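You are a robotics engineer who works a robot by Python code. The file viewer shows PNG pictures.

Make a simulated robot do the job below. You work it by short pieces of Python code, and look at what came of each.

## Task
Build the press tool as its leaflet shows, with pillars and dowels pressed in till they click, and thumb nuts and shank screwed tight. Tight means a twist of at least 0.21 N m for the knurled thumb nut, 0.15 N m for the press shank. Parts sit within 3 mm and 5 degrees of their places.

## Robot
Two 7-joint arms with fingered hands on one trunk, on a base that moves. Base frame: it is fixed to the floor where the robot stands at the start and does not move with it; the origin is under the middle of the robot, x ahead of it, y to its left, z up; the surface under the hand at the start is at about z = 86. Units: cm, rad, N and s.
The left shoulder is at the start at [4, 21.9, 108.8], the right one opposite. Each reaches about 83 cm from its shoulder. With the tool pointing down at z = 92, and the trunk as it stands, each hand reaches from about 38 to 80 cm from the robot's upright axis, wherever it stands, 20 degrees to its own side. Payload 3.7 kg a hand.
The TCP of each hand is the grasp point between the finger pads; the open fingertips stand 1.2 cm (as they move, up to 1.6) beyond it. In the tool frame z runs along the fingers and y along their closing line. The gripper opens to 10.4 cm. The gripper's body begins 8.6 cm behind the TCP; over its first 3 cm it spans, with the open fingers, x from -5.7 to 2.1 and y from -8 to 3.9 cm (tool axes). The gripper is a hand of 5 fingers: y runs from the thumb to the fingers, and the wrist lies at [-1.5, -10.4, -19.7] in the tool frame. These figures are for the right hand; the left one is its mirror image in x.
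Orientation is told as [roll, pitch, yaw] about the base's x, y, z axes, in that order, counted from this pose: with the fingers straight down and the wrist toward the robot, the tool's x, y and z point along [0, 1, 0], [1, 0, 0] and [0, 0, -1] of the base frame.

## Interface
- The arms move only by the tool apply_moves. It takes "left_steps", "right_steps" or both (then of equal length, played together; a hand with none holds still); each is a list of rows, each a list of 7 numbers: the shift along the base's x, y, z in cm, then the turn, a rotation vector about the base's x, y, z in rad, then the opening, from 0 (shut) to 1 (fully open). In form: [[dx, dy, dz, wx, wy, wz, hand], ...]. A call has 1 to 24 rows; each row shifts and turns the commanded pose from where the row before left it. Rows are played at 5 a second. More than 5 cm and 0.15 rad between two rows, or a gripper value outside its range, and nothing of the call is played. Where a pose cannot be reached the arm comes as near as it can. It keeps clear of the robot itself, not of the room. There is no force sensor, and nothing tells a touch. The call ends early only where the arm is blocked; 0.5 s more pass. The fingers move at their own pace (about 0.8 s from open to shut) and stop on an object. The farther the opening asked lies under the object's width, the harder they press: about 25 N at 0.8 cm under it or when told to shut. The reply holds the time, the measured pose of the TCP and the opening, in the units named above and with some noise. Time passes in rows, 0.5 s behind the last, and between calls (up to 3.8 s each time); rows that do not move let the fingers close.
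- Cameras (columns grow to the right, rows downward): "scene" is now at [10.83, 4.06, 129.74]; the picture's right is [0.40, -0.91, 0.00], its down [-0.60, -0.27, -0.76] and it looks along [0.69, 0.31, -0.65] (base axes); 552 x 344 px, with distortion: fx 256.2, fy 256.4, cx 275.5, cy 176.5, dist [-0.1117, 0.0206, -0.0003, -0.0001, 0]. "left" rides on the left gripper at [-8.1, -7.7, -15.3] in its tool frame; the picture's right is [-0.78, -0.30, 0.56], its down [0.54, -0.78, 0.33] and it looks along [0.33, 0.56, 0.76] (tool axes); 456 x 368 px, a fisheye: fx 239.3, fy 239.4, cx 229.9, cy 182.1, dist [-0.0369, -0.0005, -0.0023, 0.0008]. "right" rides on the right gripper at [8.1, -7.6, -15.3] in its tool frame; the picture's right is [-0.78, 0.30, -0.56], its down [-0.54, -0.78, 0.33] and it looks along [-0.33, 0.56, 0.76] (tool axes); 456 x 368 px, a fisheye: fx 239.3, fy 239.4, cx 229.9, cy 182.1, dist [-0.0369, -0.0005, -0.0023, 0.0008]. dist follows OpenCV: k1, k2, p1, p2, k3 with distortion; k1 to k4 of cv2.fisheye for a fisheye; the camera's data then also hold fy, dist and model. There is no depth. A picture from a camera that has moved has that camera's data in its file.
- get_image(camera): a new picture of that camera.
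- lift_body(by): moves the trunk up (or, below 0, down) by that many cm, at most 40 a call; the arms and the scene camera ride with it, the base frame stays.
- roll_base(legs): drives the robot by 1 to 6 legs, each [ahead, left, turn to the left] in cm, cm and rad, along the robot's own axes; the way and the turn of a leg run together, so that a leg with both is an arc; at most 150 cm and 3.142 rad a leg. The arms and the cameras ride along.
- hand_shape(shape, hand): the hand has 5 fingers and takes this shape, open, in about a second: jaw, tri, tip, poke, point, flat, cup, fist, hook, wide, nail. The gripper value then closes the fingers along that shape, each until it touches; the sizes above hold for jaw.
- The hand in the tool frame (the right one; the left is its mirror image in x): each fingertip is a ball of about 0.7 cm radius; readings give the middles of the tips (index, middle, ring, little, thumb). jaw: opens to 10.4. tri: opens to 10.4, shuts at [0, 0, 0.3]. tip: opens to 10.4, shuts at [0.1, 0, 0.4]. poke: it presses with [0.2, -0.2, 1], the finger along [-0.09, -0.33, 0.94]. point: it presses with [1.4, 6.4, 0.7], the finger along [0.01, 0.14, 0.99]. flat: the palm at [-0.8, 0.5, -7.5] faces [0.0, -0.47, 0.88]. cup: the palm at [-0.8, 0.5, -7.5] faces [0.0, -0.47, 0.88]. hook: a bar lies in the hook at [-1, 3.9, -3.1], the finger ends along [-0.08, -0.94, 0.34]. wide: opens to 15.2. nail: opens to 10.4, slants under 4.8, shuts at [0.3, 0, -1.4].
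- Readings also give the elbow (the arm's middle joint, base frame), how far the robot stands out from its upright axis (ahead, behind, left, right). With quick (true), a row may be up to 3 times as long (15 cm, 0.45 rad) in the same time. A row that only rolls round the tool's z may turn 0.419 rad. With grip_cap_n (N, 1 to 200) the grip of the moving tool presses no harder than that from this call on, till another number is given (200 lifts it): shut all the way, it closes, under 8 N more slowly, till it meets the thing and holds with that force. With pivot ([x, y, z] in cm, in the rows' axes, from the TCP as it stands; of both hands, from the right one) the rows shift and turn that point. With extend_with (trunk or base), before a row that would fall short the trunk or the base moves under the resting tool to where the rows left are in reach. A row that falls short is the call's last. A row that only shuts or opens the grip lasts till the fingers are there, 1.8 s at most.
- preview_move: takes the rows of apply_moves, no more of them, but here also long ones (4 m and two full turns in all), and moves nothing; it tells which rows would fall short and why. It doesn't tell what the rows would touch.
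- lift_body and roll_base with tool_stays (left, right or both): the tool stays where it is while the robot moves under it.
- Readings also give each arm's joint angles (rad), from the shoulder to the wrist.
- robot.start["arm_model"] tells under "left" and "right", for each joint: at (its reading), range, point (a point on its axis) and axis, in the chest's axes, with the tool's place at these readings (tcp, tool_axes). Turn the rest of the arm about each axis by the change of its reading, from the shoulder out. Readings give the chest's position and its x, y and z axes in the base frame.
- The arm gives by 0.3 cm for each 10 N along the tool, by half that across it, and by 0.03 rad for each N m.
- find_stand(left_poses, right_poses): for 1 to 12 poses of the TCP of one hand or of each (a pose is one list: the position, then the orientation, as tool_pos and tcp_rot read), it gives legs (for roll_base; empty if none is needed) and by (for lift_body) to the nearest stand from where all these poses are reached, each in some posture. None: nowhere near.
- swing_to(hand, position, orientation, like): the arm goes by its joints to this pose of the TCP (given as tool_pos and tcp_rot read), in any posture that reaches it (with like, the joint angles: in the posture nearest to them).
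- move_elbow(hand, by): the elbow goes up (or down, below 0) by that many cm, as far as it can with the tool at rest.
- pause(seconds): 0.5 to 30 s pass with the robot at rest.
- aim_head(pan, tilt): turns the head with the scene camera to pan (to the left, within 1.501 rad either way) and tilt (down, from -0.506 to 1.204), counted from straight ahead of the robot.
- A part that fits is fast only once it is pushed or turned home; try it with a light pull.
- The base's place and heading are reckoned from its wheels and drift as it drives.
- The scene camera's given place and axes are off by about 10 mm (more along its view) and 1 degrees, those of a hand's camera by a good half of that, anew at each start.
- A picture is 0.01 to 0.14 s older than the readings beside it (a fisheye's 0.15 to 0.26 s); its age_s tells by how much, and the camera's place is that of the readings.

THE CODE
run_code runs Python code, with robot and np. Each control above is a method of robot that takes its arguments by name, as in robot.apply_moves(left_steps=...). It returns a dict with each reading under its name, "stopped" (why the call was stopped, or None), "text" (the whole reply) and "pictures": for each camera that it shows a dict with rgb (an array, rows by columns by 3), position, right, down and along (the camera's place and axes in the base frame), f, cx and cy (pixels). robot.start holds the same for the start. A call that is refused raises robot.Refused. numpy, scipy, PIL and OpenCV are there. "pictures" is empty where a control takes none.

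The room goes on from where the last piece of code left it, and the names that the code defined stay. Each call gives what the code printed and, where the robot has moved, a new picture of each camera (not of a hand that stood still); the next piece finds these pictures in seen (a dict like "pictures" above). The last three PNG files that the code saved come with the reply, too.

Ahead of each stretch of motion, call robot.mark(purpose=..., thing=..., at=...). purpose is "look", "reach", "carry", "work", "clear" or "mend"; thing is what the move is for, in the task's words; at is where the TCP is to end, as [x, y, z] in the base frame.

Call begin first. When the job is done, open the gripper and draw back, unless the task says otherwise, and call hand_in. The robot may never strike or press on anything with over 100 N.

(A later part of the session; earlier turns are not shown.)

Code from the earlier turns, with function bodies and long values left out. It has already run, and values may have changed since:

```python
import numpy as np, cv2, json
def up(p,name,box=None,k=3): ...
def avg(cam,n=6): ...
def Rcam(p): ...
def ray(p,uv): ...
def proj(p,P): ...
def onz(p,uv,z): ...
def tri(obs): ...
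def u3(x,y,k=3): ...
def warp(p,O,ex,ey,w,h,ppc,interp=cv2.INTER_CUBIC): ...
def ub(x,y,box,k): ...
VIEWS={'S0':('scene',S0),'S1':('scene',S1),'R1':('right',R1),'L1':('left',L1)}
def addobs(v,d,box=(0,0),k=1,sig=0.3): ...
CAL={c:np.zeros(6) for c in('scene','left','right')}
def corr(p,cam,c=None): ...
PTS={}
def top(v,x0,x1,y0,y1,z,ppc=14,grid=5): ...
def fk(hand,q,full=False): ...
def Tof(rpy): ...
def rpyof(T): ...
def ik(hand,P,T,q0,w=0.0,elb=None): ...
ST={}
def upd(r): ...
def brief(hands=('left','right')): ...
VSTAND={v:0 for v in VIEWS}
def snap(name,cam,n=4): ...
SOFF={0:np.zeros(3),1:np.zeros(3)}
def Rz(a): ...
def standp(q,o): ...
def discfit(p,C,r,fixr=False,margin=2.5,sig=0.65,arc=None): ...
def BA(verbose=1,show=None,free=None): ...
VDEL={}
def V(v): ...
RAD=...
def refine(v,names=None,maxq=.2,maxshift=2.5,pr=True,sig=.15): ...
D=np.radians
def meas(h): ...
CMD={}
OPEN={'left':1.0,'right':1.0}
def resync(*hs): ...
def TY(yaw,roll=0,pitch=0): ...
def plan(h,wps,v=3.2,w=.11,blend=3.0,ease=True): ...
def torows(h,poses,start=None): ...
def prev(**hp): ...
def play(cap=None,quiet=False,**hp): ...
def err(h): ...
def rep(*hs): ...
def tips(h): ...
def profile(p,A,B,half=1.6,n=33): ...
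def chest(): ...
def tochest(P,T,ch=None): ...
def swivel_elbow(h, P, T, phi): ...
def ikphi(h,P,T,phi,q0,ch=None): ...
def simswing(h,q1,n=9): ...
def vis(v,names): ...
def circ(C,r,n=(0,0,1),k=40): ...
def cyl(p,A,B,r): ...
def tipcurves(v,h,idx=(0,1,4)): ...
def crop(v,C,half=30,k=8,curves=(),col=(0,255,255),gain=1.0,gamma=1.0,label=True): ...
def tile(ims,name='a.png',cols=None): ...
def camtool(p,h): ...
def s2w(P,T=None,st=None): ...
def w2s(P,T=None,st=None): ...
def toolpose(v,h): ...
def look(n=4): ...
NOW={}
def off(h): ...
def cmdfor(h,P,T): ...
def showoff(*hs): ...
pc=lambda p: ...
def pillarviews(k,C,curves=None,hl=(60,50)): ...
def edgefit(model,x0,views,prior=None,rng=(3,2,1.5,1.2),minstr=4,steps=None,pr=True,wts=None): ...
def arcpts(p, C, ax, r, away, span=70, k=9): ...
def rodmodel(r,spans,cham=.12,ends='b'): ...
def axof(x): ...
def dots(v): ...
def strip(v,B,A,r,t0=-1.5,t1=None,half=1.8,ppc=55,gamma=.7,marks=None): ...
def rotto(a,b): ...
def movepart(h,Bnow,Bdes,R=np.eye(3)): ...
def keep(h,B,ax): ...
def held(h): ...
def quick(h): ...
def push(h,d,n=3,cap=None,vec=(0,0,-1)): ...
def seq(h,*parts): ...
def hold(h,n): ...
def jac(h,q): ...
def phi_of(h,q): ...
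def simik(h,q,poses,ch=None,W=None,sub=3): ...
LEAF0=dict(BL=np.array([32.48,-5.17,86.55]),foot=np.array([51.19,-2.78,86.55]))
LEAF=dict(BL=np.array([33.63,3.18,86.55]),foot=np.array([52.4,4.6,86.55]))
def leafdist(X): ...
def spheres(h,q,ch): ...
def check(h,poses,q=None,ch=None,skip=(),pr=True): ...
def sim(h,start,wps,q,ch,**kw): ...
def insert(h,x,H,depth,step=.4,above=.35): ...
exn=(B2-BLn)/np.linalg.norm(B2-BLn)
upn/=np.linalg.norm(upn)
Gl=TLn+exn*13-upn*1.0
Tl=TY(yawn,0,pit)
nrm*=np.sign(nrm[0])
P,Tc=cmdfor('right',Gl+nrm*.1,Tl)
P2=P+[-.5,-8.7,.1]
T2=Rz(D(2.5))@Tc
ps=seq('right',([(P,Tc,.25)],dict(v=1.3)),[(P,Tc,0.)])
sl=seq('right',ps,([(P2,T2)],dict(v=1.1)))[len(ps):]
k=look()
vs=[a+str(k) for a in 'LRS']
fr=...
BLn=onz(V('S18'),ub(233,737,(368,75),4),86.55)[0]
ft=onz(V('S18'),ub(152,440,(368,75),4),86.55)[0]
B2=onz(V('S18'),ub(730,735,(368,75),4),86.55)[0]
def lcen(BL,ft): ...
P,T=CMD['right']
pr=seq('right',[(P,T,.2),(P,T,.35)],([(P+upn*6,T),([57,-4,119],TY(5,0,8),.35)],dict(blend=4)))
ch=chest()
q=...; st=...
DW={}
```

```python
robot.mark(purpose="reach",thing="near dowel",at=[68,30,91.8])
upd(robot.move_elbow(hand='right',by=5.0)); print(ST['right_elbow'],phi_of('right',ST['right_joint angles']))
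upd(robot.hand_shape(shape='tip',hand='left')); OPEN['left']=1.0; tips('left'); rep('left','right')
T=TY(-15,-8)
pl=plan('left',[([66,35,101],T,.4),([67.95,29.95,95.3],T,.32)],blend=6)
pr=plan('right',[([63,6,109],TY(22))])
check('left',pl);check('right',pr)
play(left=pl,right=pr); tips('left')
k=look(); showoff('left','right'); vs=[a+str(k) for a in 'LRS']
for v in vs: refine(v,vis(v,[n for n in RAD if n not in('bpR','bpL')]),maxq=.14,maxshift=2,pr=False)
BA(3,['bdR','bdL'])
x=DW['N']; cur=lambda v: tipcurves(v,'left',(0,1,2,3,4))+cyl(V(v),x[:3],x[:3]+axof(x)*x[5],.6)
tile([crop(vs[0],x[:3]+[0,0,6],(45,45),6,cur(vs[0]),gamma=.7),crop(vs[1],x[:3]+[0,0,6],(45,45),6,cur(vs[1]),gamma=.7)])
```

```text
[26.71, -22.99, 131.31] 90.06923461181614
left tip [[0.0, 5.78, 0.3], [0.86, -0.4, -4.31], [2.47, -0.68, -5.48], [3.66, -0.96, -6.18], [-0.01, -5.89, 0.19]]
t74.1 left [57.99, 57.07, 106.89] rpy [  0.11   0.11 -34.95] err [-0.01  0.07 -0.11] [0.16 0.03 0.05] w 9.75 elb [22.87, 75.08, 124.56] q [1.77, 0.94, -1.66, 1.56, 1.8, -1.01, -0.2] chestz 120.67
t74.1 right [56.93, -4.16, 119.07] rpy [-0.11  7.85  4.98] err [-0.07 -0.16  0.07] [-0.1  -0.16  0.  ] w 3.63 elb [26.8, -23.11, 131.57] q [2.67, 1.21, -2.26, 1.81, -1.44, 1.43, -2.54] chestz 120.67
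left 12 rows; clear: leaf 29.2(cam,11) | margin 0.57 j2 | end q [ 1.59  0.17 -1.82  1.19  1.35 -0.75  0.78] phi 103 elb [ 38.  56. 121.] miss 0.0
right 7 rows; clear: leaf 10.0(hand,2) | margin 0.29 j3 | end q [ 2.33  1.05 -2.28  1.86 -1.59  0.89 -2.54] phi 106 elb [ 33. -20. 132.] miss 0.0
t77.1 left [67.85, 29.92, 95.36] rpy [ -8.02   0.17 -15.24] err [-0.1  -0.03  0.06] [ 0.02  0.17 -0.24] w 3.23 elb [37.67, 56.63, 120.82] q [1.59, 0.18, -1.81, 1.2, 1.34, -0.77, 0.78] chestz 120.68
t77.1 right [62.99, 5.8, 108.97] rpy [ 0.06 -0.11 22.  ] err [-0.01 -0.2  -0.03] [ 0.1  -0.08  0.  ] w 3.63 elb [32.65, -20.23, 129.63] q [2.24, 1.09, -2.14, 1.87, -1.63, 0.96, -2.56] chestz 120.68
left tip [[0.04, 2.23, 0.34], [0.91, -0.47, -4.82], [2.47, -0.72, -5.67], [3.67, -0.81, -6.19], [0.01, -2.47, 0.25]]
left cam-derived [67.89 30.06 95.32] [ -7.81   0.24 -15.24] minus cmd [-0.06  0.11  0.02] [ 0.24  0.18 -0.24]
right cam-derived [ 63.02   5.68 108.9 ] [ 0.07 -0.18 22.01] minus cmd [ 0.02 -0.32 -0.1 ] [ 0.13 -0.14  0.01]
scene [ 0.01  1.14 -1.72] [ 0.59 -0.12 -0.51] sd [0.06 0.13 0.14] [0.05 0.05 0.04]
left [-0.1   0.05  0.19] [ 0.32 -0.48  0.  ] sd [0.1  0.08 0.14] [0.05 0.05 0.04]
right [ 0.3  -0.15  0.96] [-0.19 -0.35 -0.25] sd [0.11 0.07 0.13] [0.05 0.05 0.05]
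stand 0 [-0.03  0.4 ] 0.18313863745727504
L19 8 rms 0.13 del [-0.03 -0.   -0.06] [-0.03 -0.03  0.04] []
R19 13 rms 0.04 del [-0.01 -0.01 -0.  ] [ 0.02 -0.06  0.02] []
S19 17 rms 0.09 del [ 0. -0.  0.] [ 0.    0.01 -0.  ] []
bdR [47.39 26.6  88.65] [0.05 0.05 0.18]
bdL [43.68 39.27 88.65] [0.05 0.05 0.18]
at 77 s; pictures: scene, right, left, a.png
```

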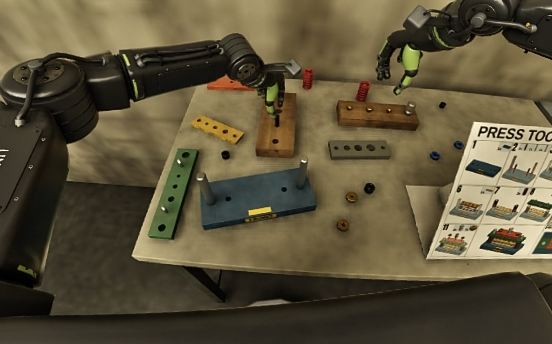

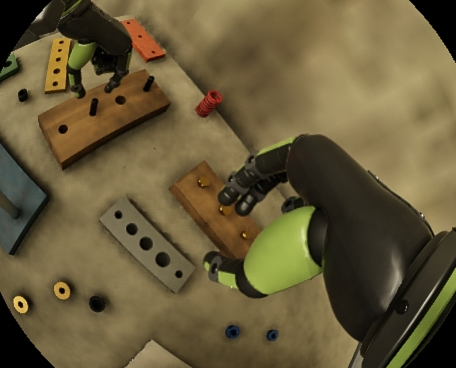

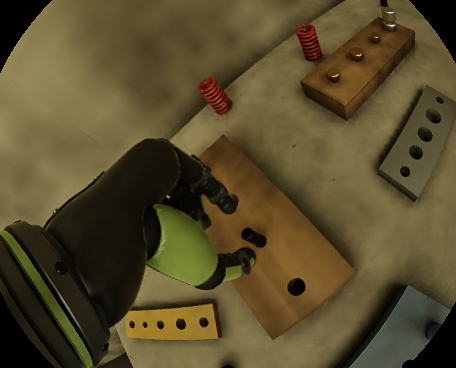

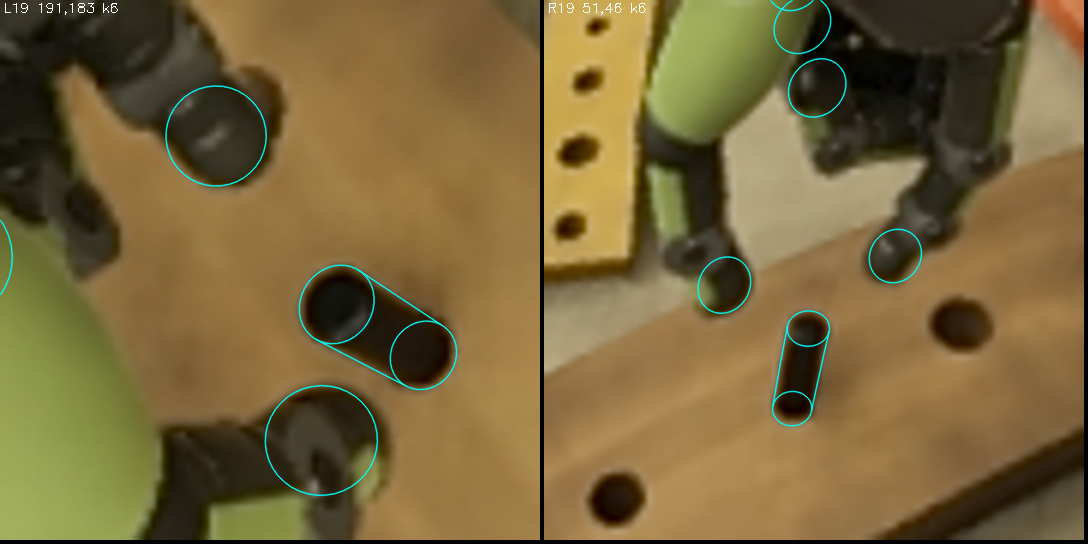

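```python
def grasppose(h,C,T,pt=(0.02,-.08,.3)): return cmdfor(h,np.array(C)-T@np.array(pt),T)
T=TY(-15,-8); P,Tc=grasppose('left',[67.95,29.97,91.55],T)
ps=plan('left',[(P+[0,0,2],Tc,.28),(P,Tc,.22)],v=1.5)
play(left=ps+[(P,Tc,0.)],cap=12); tips('left')
k=look(); showoff('left'); vs=[a+str(k) for a in 'LRS']
x=edgefit(rodmodel(.6,{'L':(.2,1.6,''),'R':(.2,2,''),'S':(.2,1.5,'')},cham=.1),DW['N'],vs[:2],prior=[.1,.1,.01,.03,.03,.01,.01],rng=(2,1.5,1),minstr=6);print(x,np.degrees(x[3:5]))
tile([crop(v,x[:3]+[0,0,2.5],(35,35),7,tipcurves(v,'left',(0,4))+cyl(V(v),x[:3],x[:3]+axof(x)*x[5],.6),gamma=.7) for v in vs[:2]])
```

```text
t79.9 left [68.2, 29.88, 91.91] rpy [ -8.37   0.11 -14.78] err [0.1  0.02 0.08] [-0.08  0.38 -0.02] w 1.15 elb [37.87, 55.87, 118.85] q [1.54, 0.15, -1.85, 1.15, 1.31, -0.7, 0.8] chestz 120.46
left tip [[-0.22, 1.02, 0.45], [0.91, -0.42, -5.26], [2.41, -0.75, -6.11], [3.56, -0.74, -6.65], [0.0, -1.1, 0.21]]
left cam-derived [68.19 29.97 91.9 ] [ -8.21   0.19 -14.79] minus cmd [0.09 0.11 0.07] [ 0.08  0.41 -0.03]
edgefit L20 n7 med0.31 R20 n8 med0.12 sd [0.055, 0.044, 0.01, 0.028, 0.025, 0.01, 0.012]
[67.98 29.92 88.9   0.03 -0.    3.69  0.6 ] [ 1.63 -0.  ]
at 80 s; pictures: scene, left, a.png
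```

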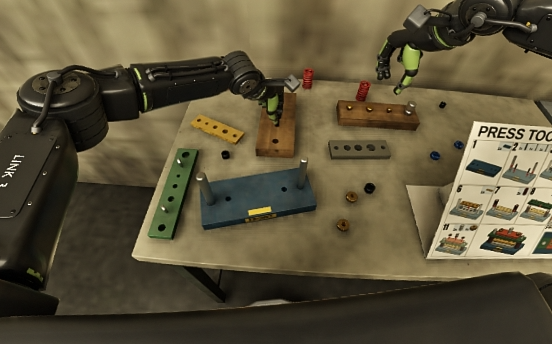

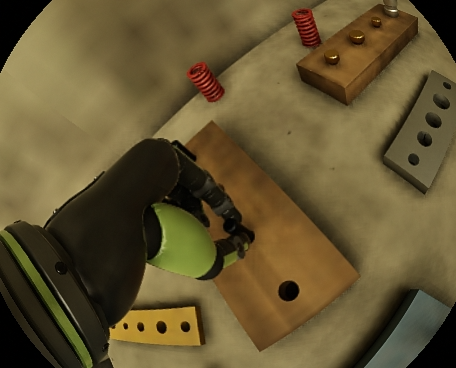

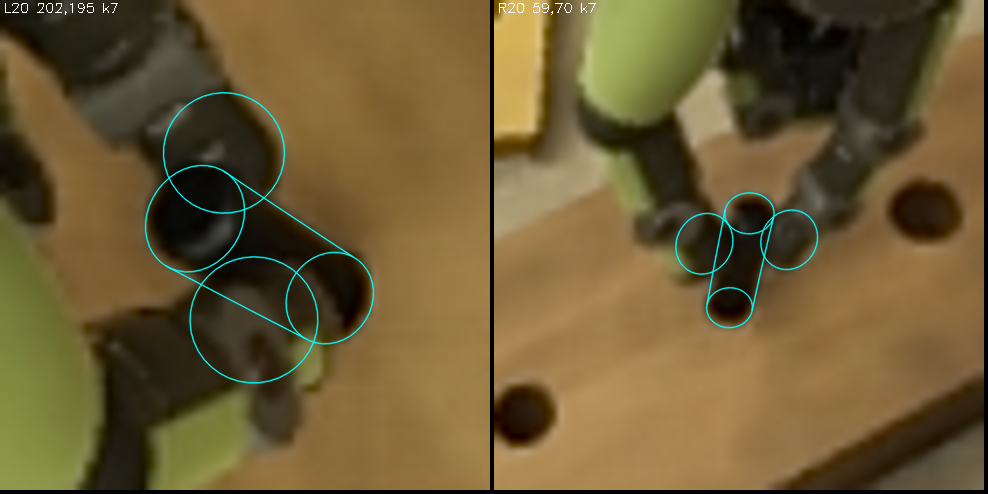

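```python
keep('left',x[:3]-axof(x)*2.1,axof(x)); H=PTS['bdR']
robot.mark(purpose="carry",thing="near dowel",at=[float(H[0]),float(H[1]),92])
B,ax=held('left'); P,Tc=movepart('left',B,H+[0,0,1.2],Rz(D(20))@rotto(ax,[0,0,1])); P0=CMD['left'][0]
ps=seq('left',([(P0+[0,0,3.0],None)],dict(v=1.1,ease=False)),([(P0+[0,0,6.5],None),(P+[0,1,4],Tc),(P,Tc)],dict(v=2.6,blend=2.5)))
check('left',ps); play(left=ps); tips('left')
k=look(); showoff('left'); vs=[a+str(k) for a in 'LRS']; B,ax=held('left'); print(B-H,np.degrees(ax[:2]))
tile([strip(v,B,B+ax*5.8,.6,ppc=70,half=2,t0=-2.8,marks=[circ(H,.62,k=25)]) for v in vs])
```

```text
left 16 rows; clear: leaf 22.6(cam,15), pilR 2.6(hand,15) | margin 0.40 j4 | end q [ 1.68  0.21 -1.91  2.1   0.8  -1.35  2.04] phi 105 elb [ 38.  57. 123.] miss 0.0
t83.5 left [47.3, 26.58, 94.89] rpy [-7.96 -1.55  5.27] err [-0.09 -0.    0.  ] [-0.06  0.25  0.03] w 1.08 elb [37.46, 57.34, 123.72] q [1.69, 0.2, -1.92, 2.09, 0.8, -1.34, 2.04] chestz 120.63
left tip [[-0.21, 1.0, 0.31], [0.77, -0.14, -5.78], [2.49, -0.43, -6.6], [3.67, -0.55, -7.06], [-0.21, -1.27, 0.17]]
left cam-derived [47.42 26.61 94.76] [-7.84 -1.52  5.27] minus cmd [ 0.03  0.03 -0.12] [0.05 0.28 0.04]
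[-0.05 -0.09  1.01] [-0.13  0.03]
at 84 s; pictures: scene, left, a.png
```

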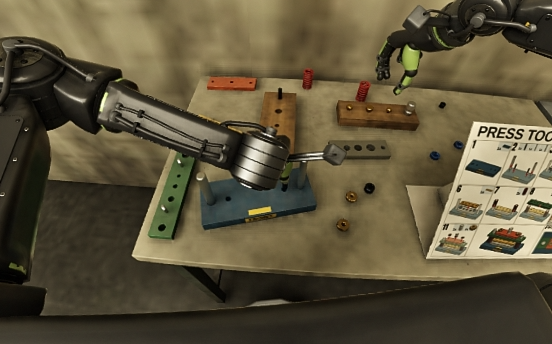

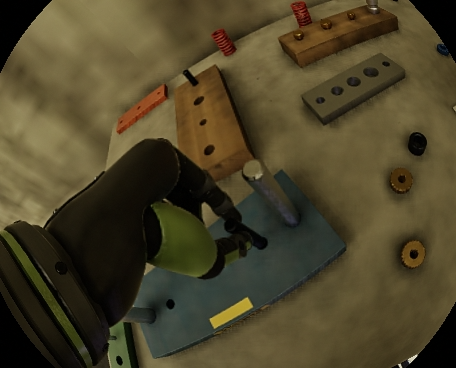

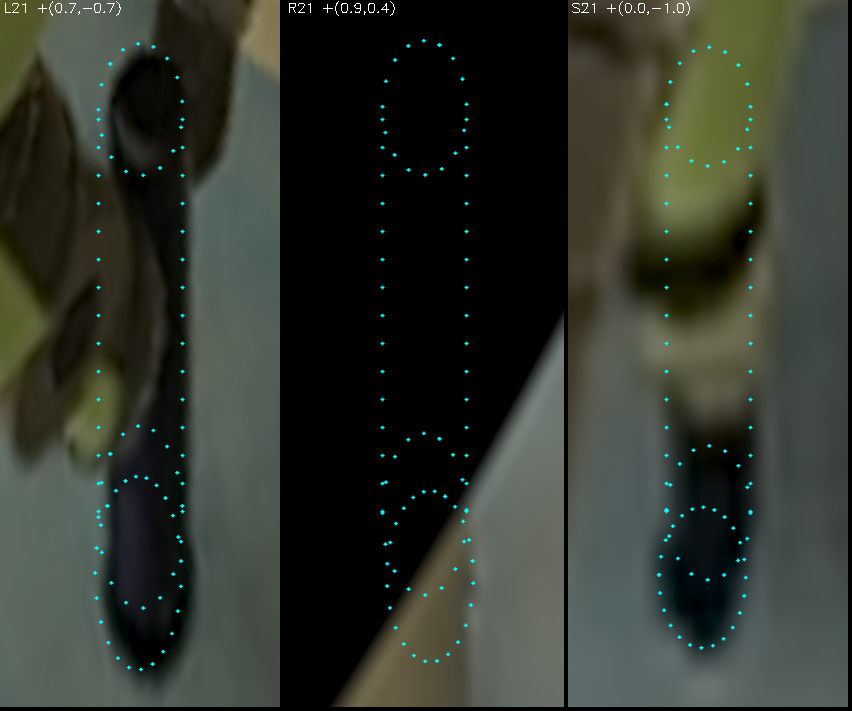

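```python
VSH={}
def V(v):
    q=standp(corr(VIEWS[v][1],VIEWS[v][0],CAL[VIEWS[v][0]]+VDEL.get(v,0)),SOFF[VSTAND[v]])
    if v in VSH:
        d,a,c=VSH[v]; R=Rz(-a); q['position']=R@(q['position']-c-d)+c
        for k_ in('right','down','along'): q[k_]=R@q[k_]
    return q
BC=(PTS['bpL']+PTS['bpR'])/2; dd=PTS['bpR']-PTS['bpL']; BYAW=np.arctan2(dd[0],-dd[1]); print(BC,np.degrees(BYAW),np.linalg.norm(dd),np.linalg.norm(PTS['bdR']-PTS['bdL']),(PTS['bdL']+PTS['bdR'])/2)
def AB(s_,t=0,z=0,C=None,yaw=None):
    """point on a plate: s to the right along it, t away from the robot"""
    C=BC if C is None else C; a=BYAW if yaw is None else yaw
    s_,t,z=np.broadcast_arrays(s_,t,z); return np.asarray(C)+np.stack([s_*np.sin(a)+t*np.cos(a),-s_*np.cos(a)+t*np.sin(a),z*1.0],-1)
def rect(C,yaw,hl,hw,n=2.0,m=.4):
    s_=np.linspace(-hl+m,hl-m,int(2*hl*n)); t=np.linspace(-hw+m,hw-m,max(4,int(2*hw*n)))
    return [AB(s_,hw,0,C,yaw),AB(s_,-hw,0,C,yaw),AB(-hl,t,0,C,yaw),AB(hl,t,0,C,yaw)]
def platemodel(th,n=2.0):
    # outline: top edges on the far sides, bottom edges (and top) on the near sides
    def m(x,p,v):
        C=x[:3]; top=rect(C,x[3],x[4],x[5],n if True else 0) if False else None
        hl,hw=x[4],x[5]; s_=np.linspace(-.95,.95,24)*hl; t=np.linspace(-.85,.85,8)*hw; out=[]
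        c0=m.C if hasattr(m,'C') else C
        for e,(ss,tt,ns,nt) in enumerate(((s_,hw,0,1),(s_,-hw,0,-1),(-hl,t,-1,0),(hl,t,1,0))):
            key=(v,e)
            if key not in m.near: m.near[key]=(p['position']-AB(ns*hl,nt*hw,0,C,x[3]))@(AB(ns,nt,0,C,x[3])-C)>0
            out.append(AB(ss,tt,-th if m.near[key] else 0,C,x[3]))
        return out
    m.near={}; return m
x=edgefit(platemodel(2.45),np.r_[BC,BYAW,13.6,5.4],['R2','L1','L2','S2','R14','L10','R4','L6'],prior=[.3,.3,.01,.01,.5,.5],rng=(4,3,2,1.2)); print(x[:3]-BC,np.degrees(x[3]-BYAW),x[4:]); BHL,BHW=x[4:]
tile([crop(v,BC,(85,75),3,rect(BC,BYAW,BHL,BHW)+rect(BC-[0,0,2.45],BYAW,BHL,BHW)+dots(v),gamma=.8) for v in('R2','L6','R14')])
```

```text
[45.53 32.93 88.65] 16.349096988329205 20.996089861616074 13.200132082663126 [45.53 32.94 88.65]
edgefit R2 n64 med0.20 L1 n64 med0.15 L2 n59 med0.19 S2 n64 med0.21 R14 n55 med0.20 L10 n45 med0.70 R4 n46 med0.20 L6 n53 med0.21 sd [0.009, 0.009, 0.019, 0.001, 0.009, 0.006]
[ 0.01 -0.01 -0.07] 0.01139024132567365 [13.02  5.53]
at 84 s; pictures: a.png
```

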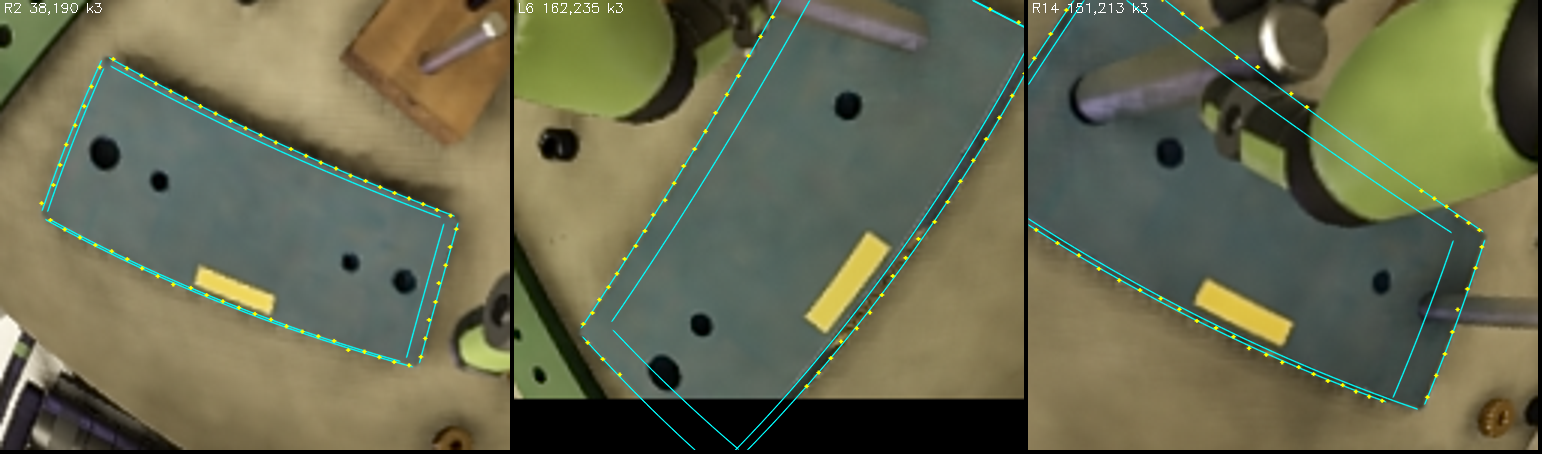

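```python
def labm(x,p,v): return rect(AB(x[0],x[1]),BYAW,x[2],x[3],2.0,.2)
q=onz(V('L6'),[ub(871-514,233,(162,235),3),ub(823-514,332,(162,235),3)],BC[2]).mean(0)-BC; t0=q@(AB(0,1)-BC)
LAB=edgefit(labm,[0,t0,2.5,.65],['R2','L6','R14','L1'],prior=[.3,.3,.4,.3]); print(LAB)
BTH=2.5
def basemodel(extra=None):
    pm=platemodel(BTH)
    def m(x,p,v):
        C=BC+np.r_[x[:2],0]; a=BYAW+x[2]
        out=pm(np.r_[C-[0,0,.03],a,BHL,BHW],p,v)+rect(AB(LAB[0],LAB[1],0,C,a),a,LAB[2],LAB[3],2.0,.2)
        for s_,r in FREEH: out.append(circ(AB(s_,0,0,C,a),r,k=13)[:-1])
        for s_,r,z0,z1 in RODS:
            c=cyl(p,AB(s_,0,z0,C,a),AB(s_,0,z1,C,a),r); out+=c[2:]
        return out+(extra(C,a,p) if extra else [])
    return m
FREEH=[(-6.6,.615)]; RODS=[(-10.5,1.0,.5,5),(10.5,.8,.5,5)]
def localize(v,pr=True,rng=(3,2,1.2),prior=(.3,.3,.004),extra=None):
    VSH.pop(v,None); x=edgefit(basemodel(extra),np.zeros(3),[v],prior=prior,rng=rng,minstr=6,pr=False)
    a,n,w=edgefit.tg[v]; VSH[v]=(np.r_[x[:2],0],x[2],BC.copy())
    if pr: print('localize',v,x[:2],'%.2f deg'%np.degrees(x[2]),'n',(w>0).sum(),'sd',edgefit.sd[:2])
    return x
for v in(vs[0],vs[2]): localize(v)
H=AB(6.6)
tile([strip(v,B,B+ax*5.8,.6,ppc=70,half=2,t0=-2.8,gamma=.5,marks=[circ(H,.62,k=25)]) for v in (vs[0],vs[2])]+[crop(vs[0],H+[0,0,2],(35,35),9,[circ(H,.62)],gamma=.5)])
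```

```text
edgefit R2 n28 med0.10 L6 n28 med0.10 R14 n28 med0.20 L1 n28 med0.19 sd [0.012, 0.008, 0.012, 0.008]
[ 0.03 -4.47  2.53  0.62]
localize L21 [ 0.08 -0.16] 0.04 deg n 111 sd [0.01 0.01]
localize S21 [-0.02 -0.03] -0.04 deg n 130 sd [0.02 0.01]
at 84 s; pictures: a.png
```

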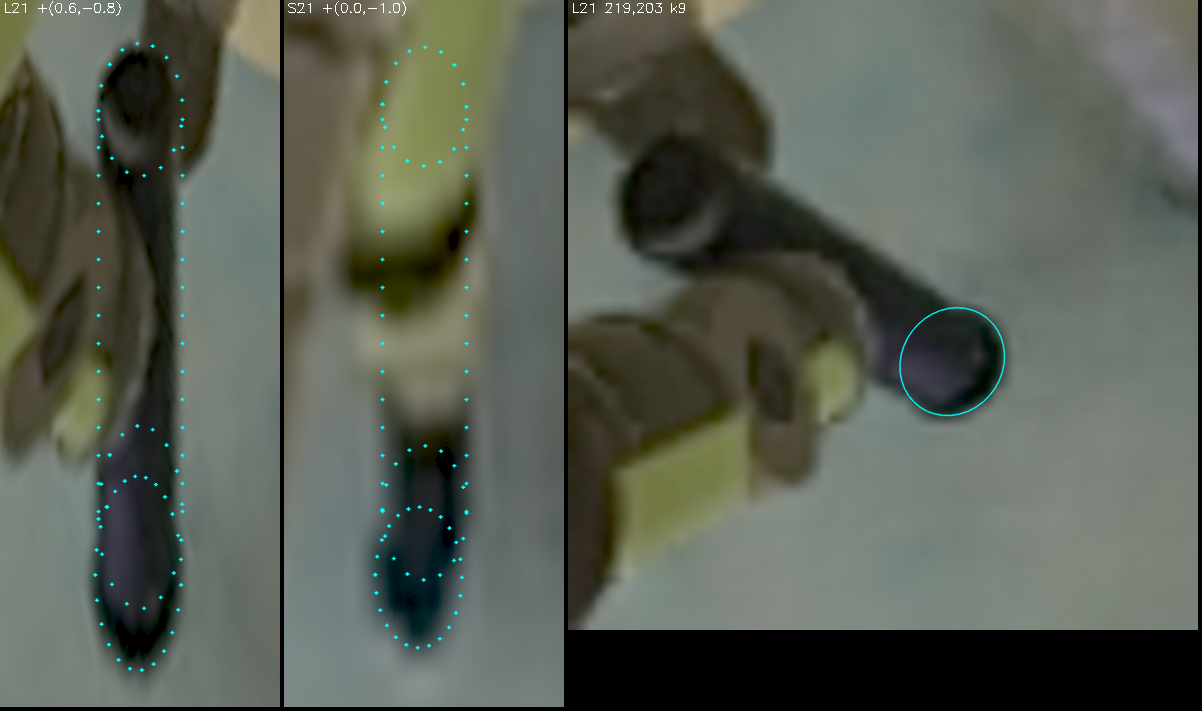

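```python
x=np.r_[H+[-.11,-.085,.75],0,0,6]
robot.mark(purpose="work",thing="near dowel",at=[float(H[0]),float(H[1]),91.9])
g=insert('left',x,H,1.3); tips('left')
def presshome(h,H,give=.95,pull=.42,first=1.0):
    e0=off(h)[0]
    e,p=push(h,first,cap=24); print('  foot',held(h)[0]-H)
    e,p=push(h,max(.2,give-(e[2]-e0[2])),n=2); print('  foot',held(h)[0]-H); tips(h); z=NOW[h][0][2]; g=e[2]-e0[2]
    if g<give-.25: print('not bottomed / slipping; give',g); return False
    e,p=push(h,g+pull,n=3,vec=(0,0,1)); print('  foot',held(h)[0]-H,'rose by %.2f'%(NOW[h][0][2]-z),'pull give %.2f'%(e[2]-e0[2])); tips(h); return True
if g[2]<.25: presshome('left',H)
k=look(); vs=[a+str(k) for a in 'LRS']
for v in(vs[0],vs[2]): localize(v)
tile([strip(v,H,H+[0,0,4],.6,ppc=70,half=2,t0=-1.5,gamma=.5) for v in (vs[0],vs[2])]+[crop(vs[0],H+[0,0,2],(35,35),7,[circ(H,.62)],gamma=.5)])
```

```text
t85.1 left [47.5, 26.71, 93.04] rpy [-7.85 -1.6   5.16] err [0.   0.04 0.2 ] [ 0.05  0.2  -0.08] w 1.07 elb [37.59, 57.59, 122.37] q [1.65, 0.2, -1.94, 2.07, 0.75, -1.33, 2.05] chestz 120.63
foot [ 0.18  0.11 -0.99] give [0.17 0.11 0.31]
left tip [[-0.21, 1.0, 0.31], [0.77, -0.14, -5.78], [2.49, -0.43, -6.6], [3.67, -0.55, -7.06], [-0.11, -1.12, 0.21]]
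localize L22 [ 0.2 -0.1] 0.02 deg n 105 sd [0.01 0.01]
localize S22 [-0.   -0.03] 0.10 deg n 129 sd [0.02 0.01]
at 85 s; pictures: scene, left, a.png
```

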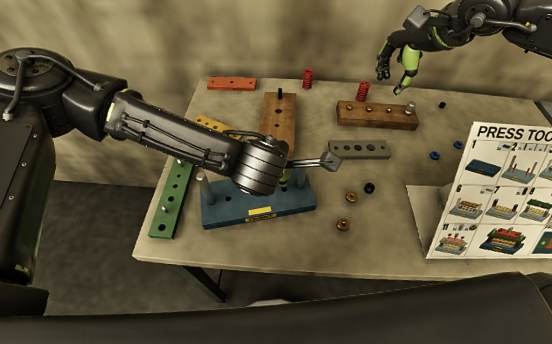

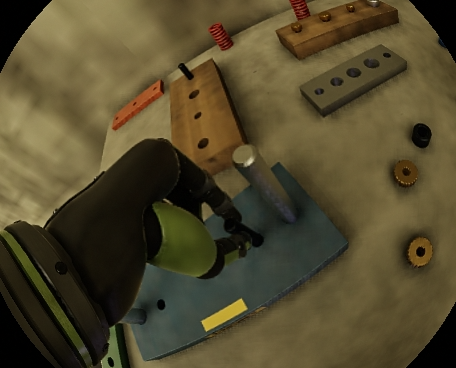

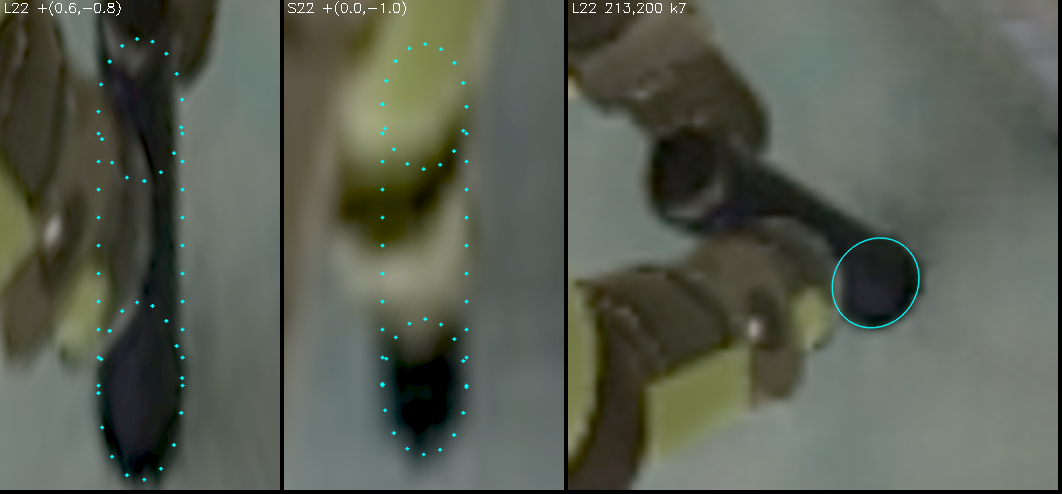

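```python
e,p=push('left',.8,cap=24); print('  foot',held('left')[0]-H); tips('left')
if e[2]<.75: e,p=push('left',.5,n=2); print('  foot',held('left')[0]-H); tips('left')
k=look(); vs=[a+str(k) for a in 'LRS']
for v in(vs[0],vs[2]): localize(v)
tile([strip(v,H,H+[0,0,4],.6,ppc=60,half=2,t0=-1.5,t1=6.5,gamma=.5) for v in (vs[0],vs[2])]+[crop(vs[0],H+[0,0,2],(35,35),7,[circ(H,.62)],gamma=.5)])
```

```text
t85.9 push 0.80 -> z 92.36 off [-0.03  0.13  0.33] [-0.02  0.15 -0.03] w 0.83 chest 120.54 read 92.29
  foot [-0.04  0.1  -1.65]
left tip [[-0.12, 0.94, 0.27], [0.85, -0.22, -5.94], [2.49, -0.43, -6.6], [3.75, -0.5, -7.06], [-0.09, -0.94, 0.19]]
t86.6 push 0.50 -> z 92.16 off [ 0.13 -0.03  0.63] [-0.19  0.01 -0.04] w 0.83 chest 120.8 read 92.06
  foot [ 0.13 -0.08 -1.85]
left tip [[-0.12, 0.94, 0.27], [0.85, -0.22, -5.94], [2.49, -0.43, -6.6], [3.75, -0.5, -7.06], [-0.09, -0.94, 0.19]]
localize L23 [ 0.11 -0.18] 0.12 deg n 105 sd [0.01 0.01]
localize S23 [-0.02 -0.03] -0.04 deg n 129 sd [0.02 0.01]
at 87 s; pictures: scene, left, a.png
```

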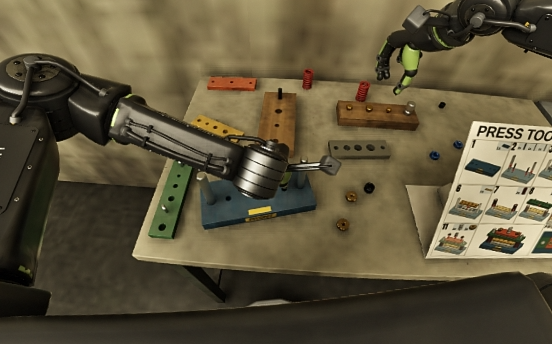

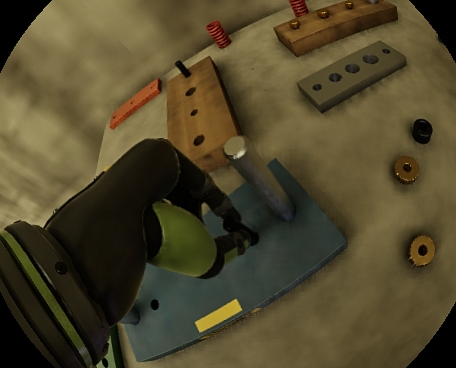

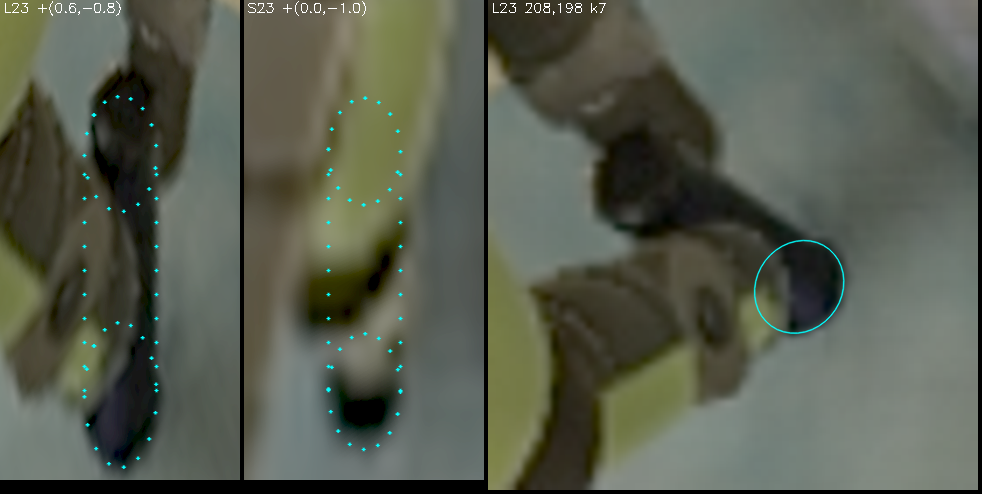

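```python
e,p=push('left',.45,n=2); print('  foot',held('left')[0]-H); tips('left'); z=NOW['left'][0][2]; snap('La','left'); 
if e[2]>.8:
    e,p=push('left',e[2]+.4,n=3,vec=(0,0,1)); print('  foot',held('left')[0]-H,'rose',NOW['left'][0][2]-z); tips('left')
k=look(); vs=[a+str(k) for a in 'LRS']
for v in('La',vs[0]): localize(v)
tile([strip(v,H,H+[0,0,4.4],.6,ppc=60,half=2,t0=-1.5,t1=6.5,gamma=.5) for v in ('L23','La',vs[0])])
```

```text
t87.5 push 0.45 -> z 91.71 off [0.22 0.03 0.62] [-0.14  0.02 -0.16] w 0.9 chest 120.79 read 91.56
  foot [ 0.22 -0.01 -2.31]
left tip [[-0.12, 0.94, 0.27], [0.85, -0.22, -5.94], [2.49, -0.43, -6.6], [3.75, -0.5, -7.06], [-0.09, -0.94, 0.19]]
localize La [ 0.2  -0.06] 0.01 deg n 108 sd [0.01 0.01]
localize L24 [ 0.2  -0.06] 0.01 deg n 106 sd [0.01 0.01]
at 87 s; pictures: scene, left, a.png
```

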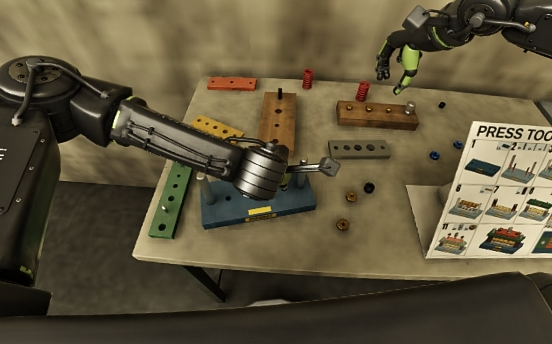

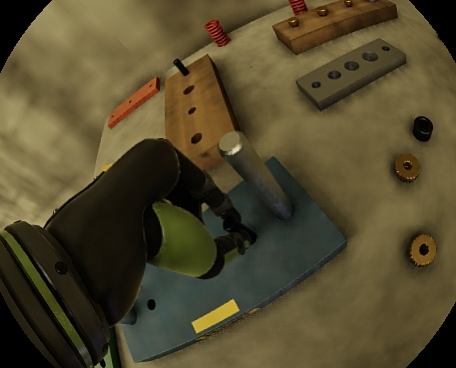

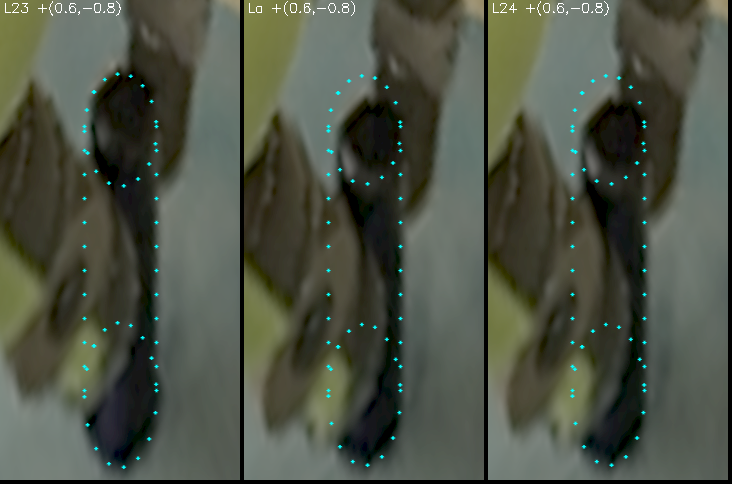

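```python
e,p=push('left',.5,n=2,vec=(-.25,.12,-1)); print('  foot',held('left')[0]-H); tips('left'); z=NOW['left'][0][2]; snap('Lb','left'); 
if e[2]>.85:
    e,p=push('left',e[2]+.35,n=3,vec=(0.05,0,1)); print('  foot',held('left')[0]-H,'rose',NOW['left'][0][2]-z); tips('left')
k=look(); vs=[a+str(k) for a in 'LRS']
for v in('Lb',vs[0]): localize(v)
tile([strip(v,H,H+[0,0,3.9],.6,ppc=60,half=2,t0=-1.5,t1=6.5,gamma=.5) for v in ('La','Lb',vs[0])])
```

```text
t88.2 push 0.50 -> z 91.67 off [0.18 0.04 1.09] [-0.25 -0.29 -0.09] w 0.88 chest 120.55 read 91.65
  foot [ 0.08  0.04 -2.34]
left tip [[-0.12, 0.94, 0.27], [0.85, -0.22, -5.94], [2.49, -0.43, -6.6], [3.75, -0.5, -7.06], [-0.09, -0.94, 0.19]]
t89.1 push 1.44 -> z 91.78 off [ 0.1   0.03 -0.24] [ 0.12  0.36 -0.03] w 0.84 chest 120.85 read 91.8
  foot [ 0.01  0.07 -2.23] rose 0.10649757672570104
left tip [[-0.12, 0.94, 0.27], [0.85, -0.22, -5.94], [2.49, -0.43, -6.6], [3.75, -0.5, -7.06], [-0.09, -0.94, 0.19]]
localize Lb [ 0.05 -0.01] 0.16 deg n 107 sd [0.01 0.01]
localize L25 [ 0.1 -0.1] 0.07 deg n 105 sd [0.01 0.01]
at 89 s; pictures: scene, a.png
```

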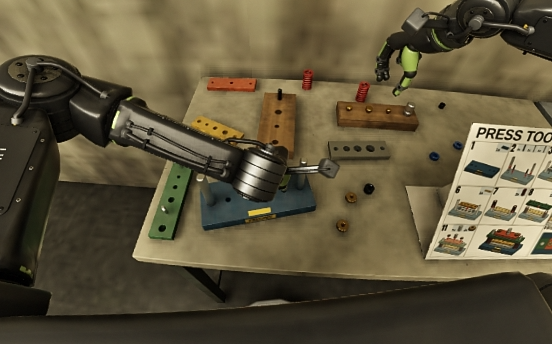

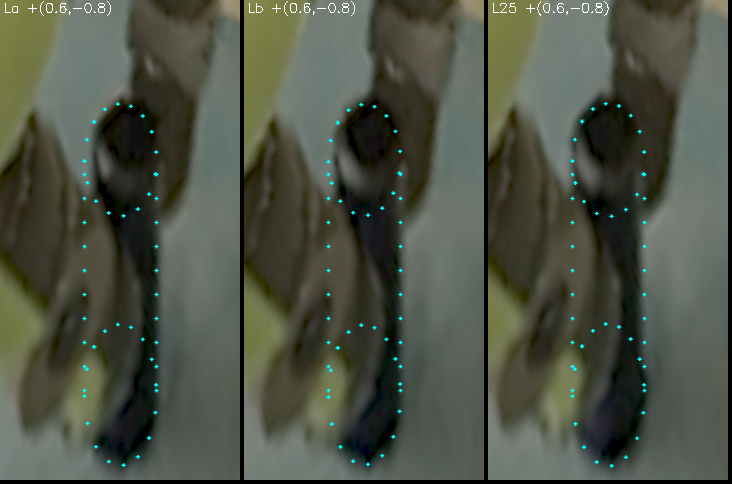

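```python
RODS.append((6.6,.6,.3,3.0))
P,T=CMD['left']; P=P-[0,0,.3]
robot.mark(purpose="clear",thing="near dowel",at=[61,50,104])
pl=seq('left',[(P,T,.15),(P,T,.28),(P+[0,0.1,.8],T,.3)],([(P+[0,1.5,6],T),([56,36,103],TY(-25)),([61,50,104],TY(-70))],dict(blend=4)))
check('left',pl); play(left=pl)
robot.mark(purpose="reach",thing="far dowel",at=[80,30,91.8])
upd(robot.hand_shape(shape='tip',hand='right')); OPEN['right']=1.0
T=TY(5,8)
pr=plan('right',[([77,26,102],T,.4),([79.95,30.3,95.3],T,.32)],blend=6)
check('right',pr); prev(right=pr)
```

```text
left 19 rows; clear: leaf 22.3(cam,1), pilR 2.4(hand,1) | margin 0.39 j4 | end q [ 1.66  0.64 -1.63  1.19  2.15 -1.18 -0.95] phi 92 elb [ 31.  69. 123.] miss 0.0
t93.8 left [61.03, 50.24, 104.03] rpy [ -0.06   0.11 -70.3 ] err [0.03 0.24 0.03] [ 0.09  0.09 -0.3 ] w 3.21 elb [30.33, 69.15, 122.67] q [1.65, 0.64, -1.6, 1.18, 2.13, -1.2, -0.94] chestz 120.65
right 13 rows; clear: leaf 6.9(elbow,10) | margin 0.40 j3 | end q [ 1.62  0.1  -2.04  0.68 -1.55  0.74 -2.29] phi 116 elb [ 47.   8. 121.] miss 0.0
right 13 rows: every row is in reach
at 95 s; pictures: scene, right, left
```

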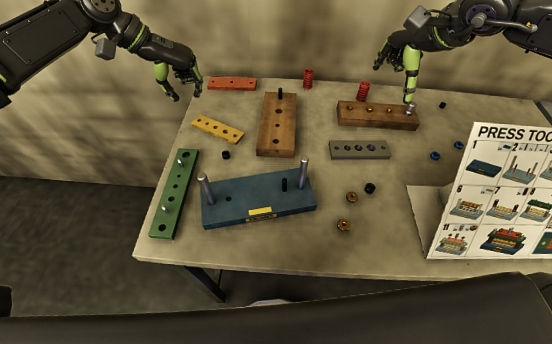

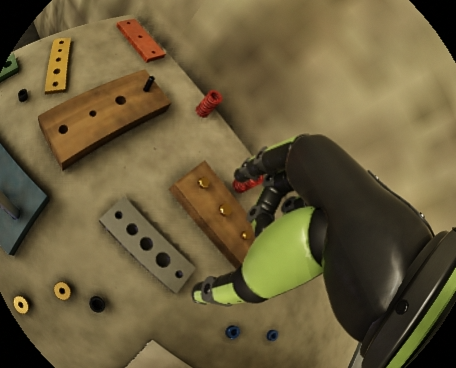

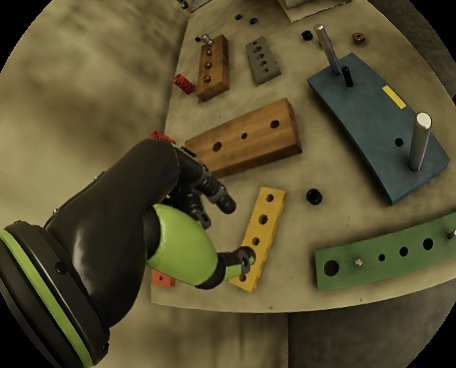

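```python
k=look(); vs=[a+str(k) for a in 'LRS']
NOB=('bpR','bpL','bdR')
for v in vs: refine(v,vis(v,[n for n in RAD if n not in NOB]),maxq=.14,maxshift=2,pr=False)
play(right=pr); tips('right')
k=look(); showoff('right'); vs=[a+str(k) for a in 'LRS']
for v in vs: refine(v,vis(v,[n for n in RAD if n not in NOB]),maxq=.14,maxshift=2.5,pr=False)
x=edgefit(rodmodel(.6,{'R':(.4,3.2,'t')},cham=.1),DW['F'],[vs[1]],prior=[.3,.3,.01,.01,.01,.02,.01],rng=(4,2,1),minstr=6);print(x,'top',x[:3]+axof(x)*x[5])
tile([crop(vs[1],x[:3]+[0,0,6],(45,45),6,tipcurves(vs[1],'right',(0,4))+cyl(V(vs[1]),x[:3],x[:3]+axof(x)*x[5],.6),gamma=.7)])
```

```text
t98.5 right [79.78, 30.1, 95.37] rpy [ 8.08 -0.29  5.21] err [-0.17 -0.2   0.07] [ 0.1  -0.28  0.21] w 3.55 elb [46.7, 7.29, 121.69] q [1.63, 0.14, -2.04, 0.75, -1.6, 0.74, -2.24] chestz 120.6
right tip [[0.03, 2.36, 0.4], [-0.88, -0.4, -4.68], [-2.53, -0.76, -5.5], [-3.62, -0.94, -6.24], [-0.03, -2.46, 0.31]]
right cam-derived [79.71 30.02 95.4 ] [ 8.07 -0.36  5.11] minus cmd [-0.24 -0.28  0.1 ] [ 0.1  -0.35  0.11]
edgefit R27 n25 med0.10 sd [0.034, 0.028, 0.01, 0.009, 0.008, 0.02, 0.007]
[80.03 29.76 88.9  -0.02 -0.    3.75  0.59] top [79.97 29.75 92.65]
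at 98 s; pictures: scene, right, a.png
```

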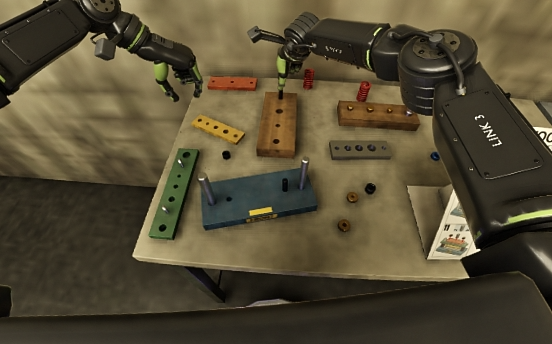

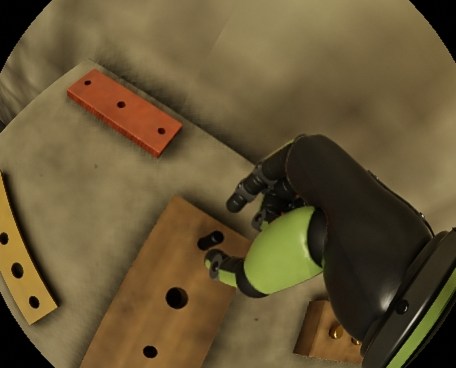

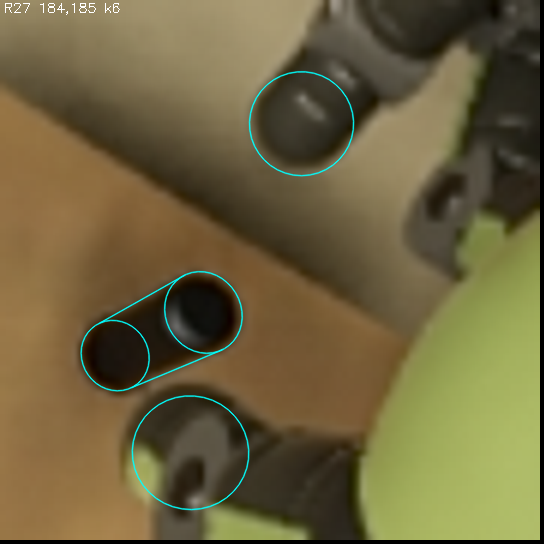

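```python
T=TY(5,8); P,Tc=grasppose('right',[79.98,29.76,91.6],T,pt=(0,-.05,.35))
ps=plan('right',[(P+[0,0,2],Tc,.28),(P,Tc,.22)],v=1.5); check('right',ps)
play(right=ps+[(P,Tc,0.)],cap=12); tips('right')
k=look(); showoff('right'); vs=[a+str(k) for a in 'LRS']
tile([crop(v,x[:3]+[0,0,2.5],(35,35),7,tipcurves(v,'right',(0,4))+cyl(V(v),x[:3],x[:3]+axof(x)*x[5],.6),gamma=.7) for v in vs[:2]],'b.png')
tp=np.array(ST['right_fingertips']); print(tp[0]-tp[4])
if tp[0,1]-tp[4,1]>1.7 and abs(tp[0,0]-tp[4,0])<.5:
    keep('right',x[:3]-axof(x)*2.3,axof(x)); H=AB(-6.6)
    robot.mark(purpose="carry",thing="far dowel",at=[float(H[0]),float(H[1]),92])
    B,ax=held('right'); P,Tc=movepart('right',B,H+[0,0,1.2],Rz(D(14))@rotto(ax,[0,0,1])); P0=CMD['right'][0]
    ps=seq('right',([(P0+[0,0,3.0],None)],dict(v=1.1,ease=False)),([(P0+[-1,0,7.5],None),(P+[3,-2,6],Tc),(P+[0.3,-.7,2.5],Tc),(P,Tc)],dict(v=2.8,blend=2.5)))
    check('right',ps); play(right=ps); tips('right')
    k=look(); showoff('right'); vs=[a+str(k) for a in 'LRS']; B,ax=held('right'); print(B-H,np.degrees(ax[:2]))
    FREEH=[]
    for v in vs: localize(v)
    tile([strip(v,B,B+ax*6.1,.6,ppc=70,half=2,t0=-2.8,gamma=.55,marks=[circ(H,.62,k=25)]) for v in vs])
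```

```text
right 5 rows; clear: leaf 7.5(elbow,1) | margin 0.48 j2 | end q [ 1.54  0.08 -2.02  0.59 -1.56  0.71 -2.33] phi 114 elb [ 47.   9. 119.] miss 0.0
t101.2 right [80.2, 29.78, 91.83] rpy [8.08 0.29 5.1 ] err [-0.07 -0.22 -0.01] [ 0.16 -0.06  0.21] w 0.6 elb [46.38, 8.48, 119.25] q [1.55, 0.1, -2.02, 0.64, -1.58, 0.7, -2.3] chestz 120.6
right tip [[0.43, 0.73, 0.5], [-0.86, -0.43, -5.47], [-2.55, -0.64, -6.21], [-3.57, -0.83, -6.66], [-0.08, -1.25, 0.2]]
right cam-derived [80.18 29.79 91.85] [7.92 0.34 5.03] minus cmd [-0.09 -0.21  0.01] [-0.   -0.02  0.14]
[0.51 1.98 0.3 ]
at 101 s; pictures: scene, right, b.png
```

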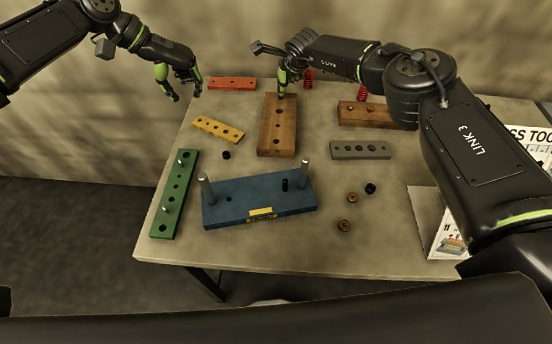

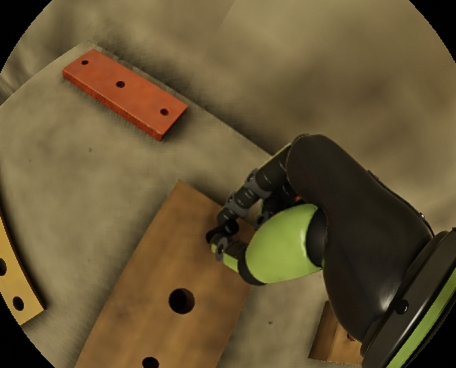

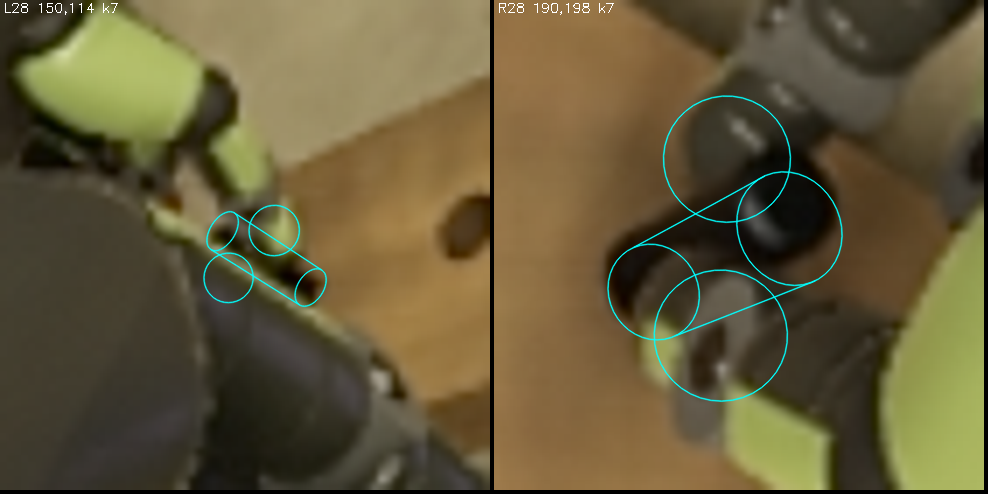

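```python
keep('right',x[:3]-axof(x)*2.3,axof(x)); H=AB(-6.6)
robot.mark(purpose="carry",thing="far dowel",at=[float(H[0]),float(H[1]),92])
e,p=push('right',1.5,n=2,vec=(0,0,1)); tips('right')
k=look(); vs=[a+str(k) for a in 'LRS']; B,ax=held('right')
tile([crop(v,B+[0,0,4.5],(35,35),7,tipcurves(v,'right',(0,4))+cyl(V(v),B,B+ax*6.05,.6),gamma=.6) for v in vs[1:]]+[crop('R28',x[:3]+[0,0,2.2],(35,35),7,gamma=.6)])
```

```text
t102.1 push 1.50 -> z 93.39 off [-0.03 -0.18  0.04] [0.05 0.08 0.17] w 0.79 chest 120.6 read 93.41
right tip [[0.09, 0.89, 0.39], [-0.9, -0.3, -5.84], [-2.48, -0.53, -6.47], [-3.78, -0.6, -7.01], [0.1, -1.28, 0.34]]
at 102 s; pictures: scene, right, a.png
```

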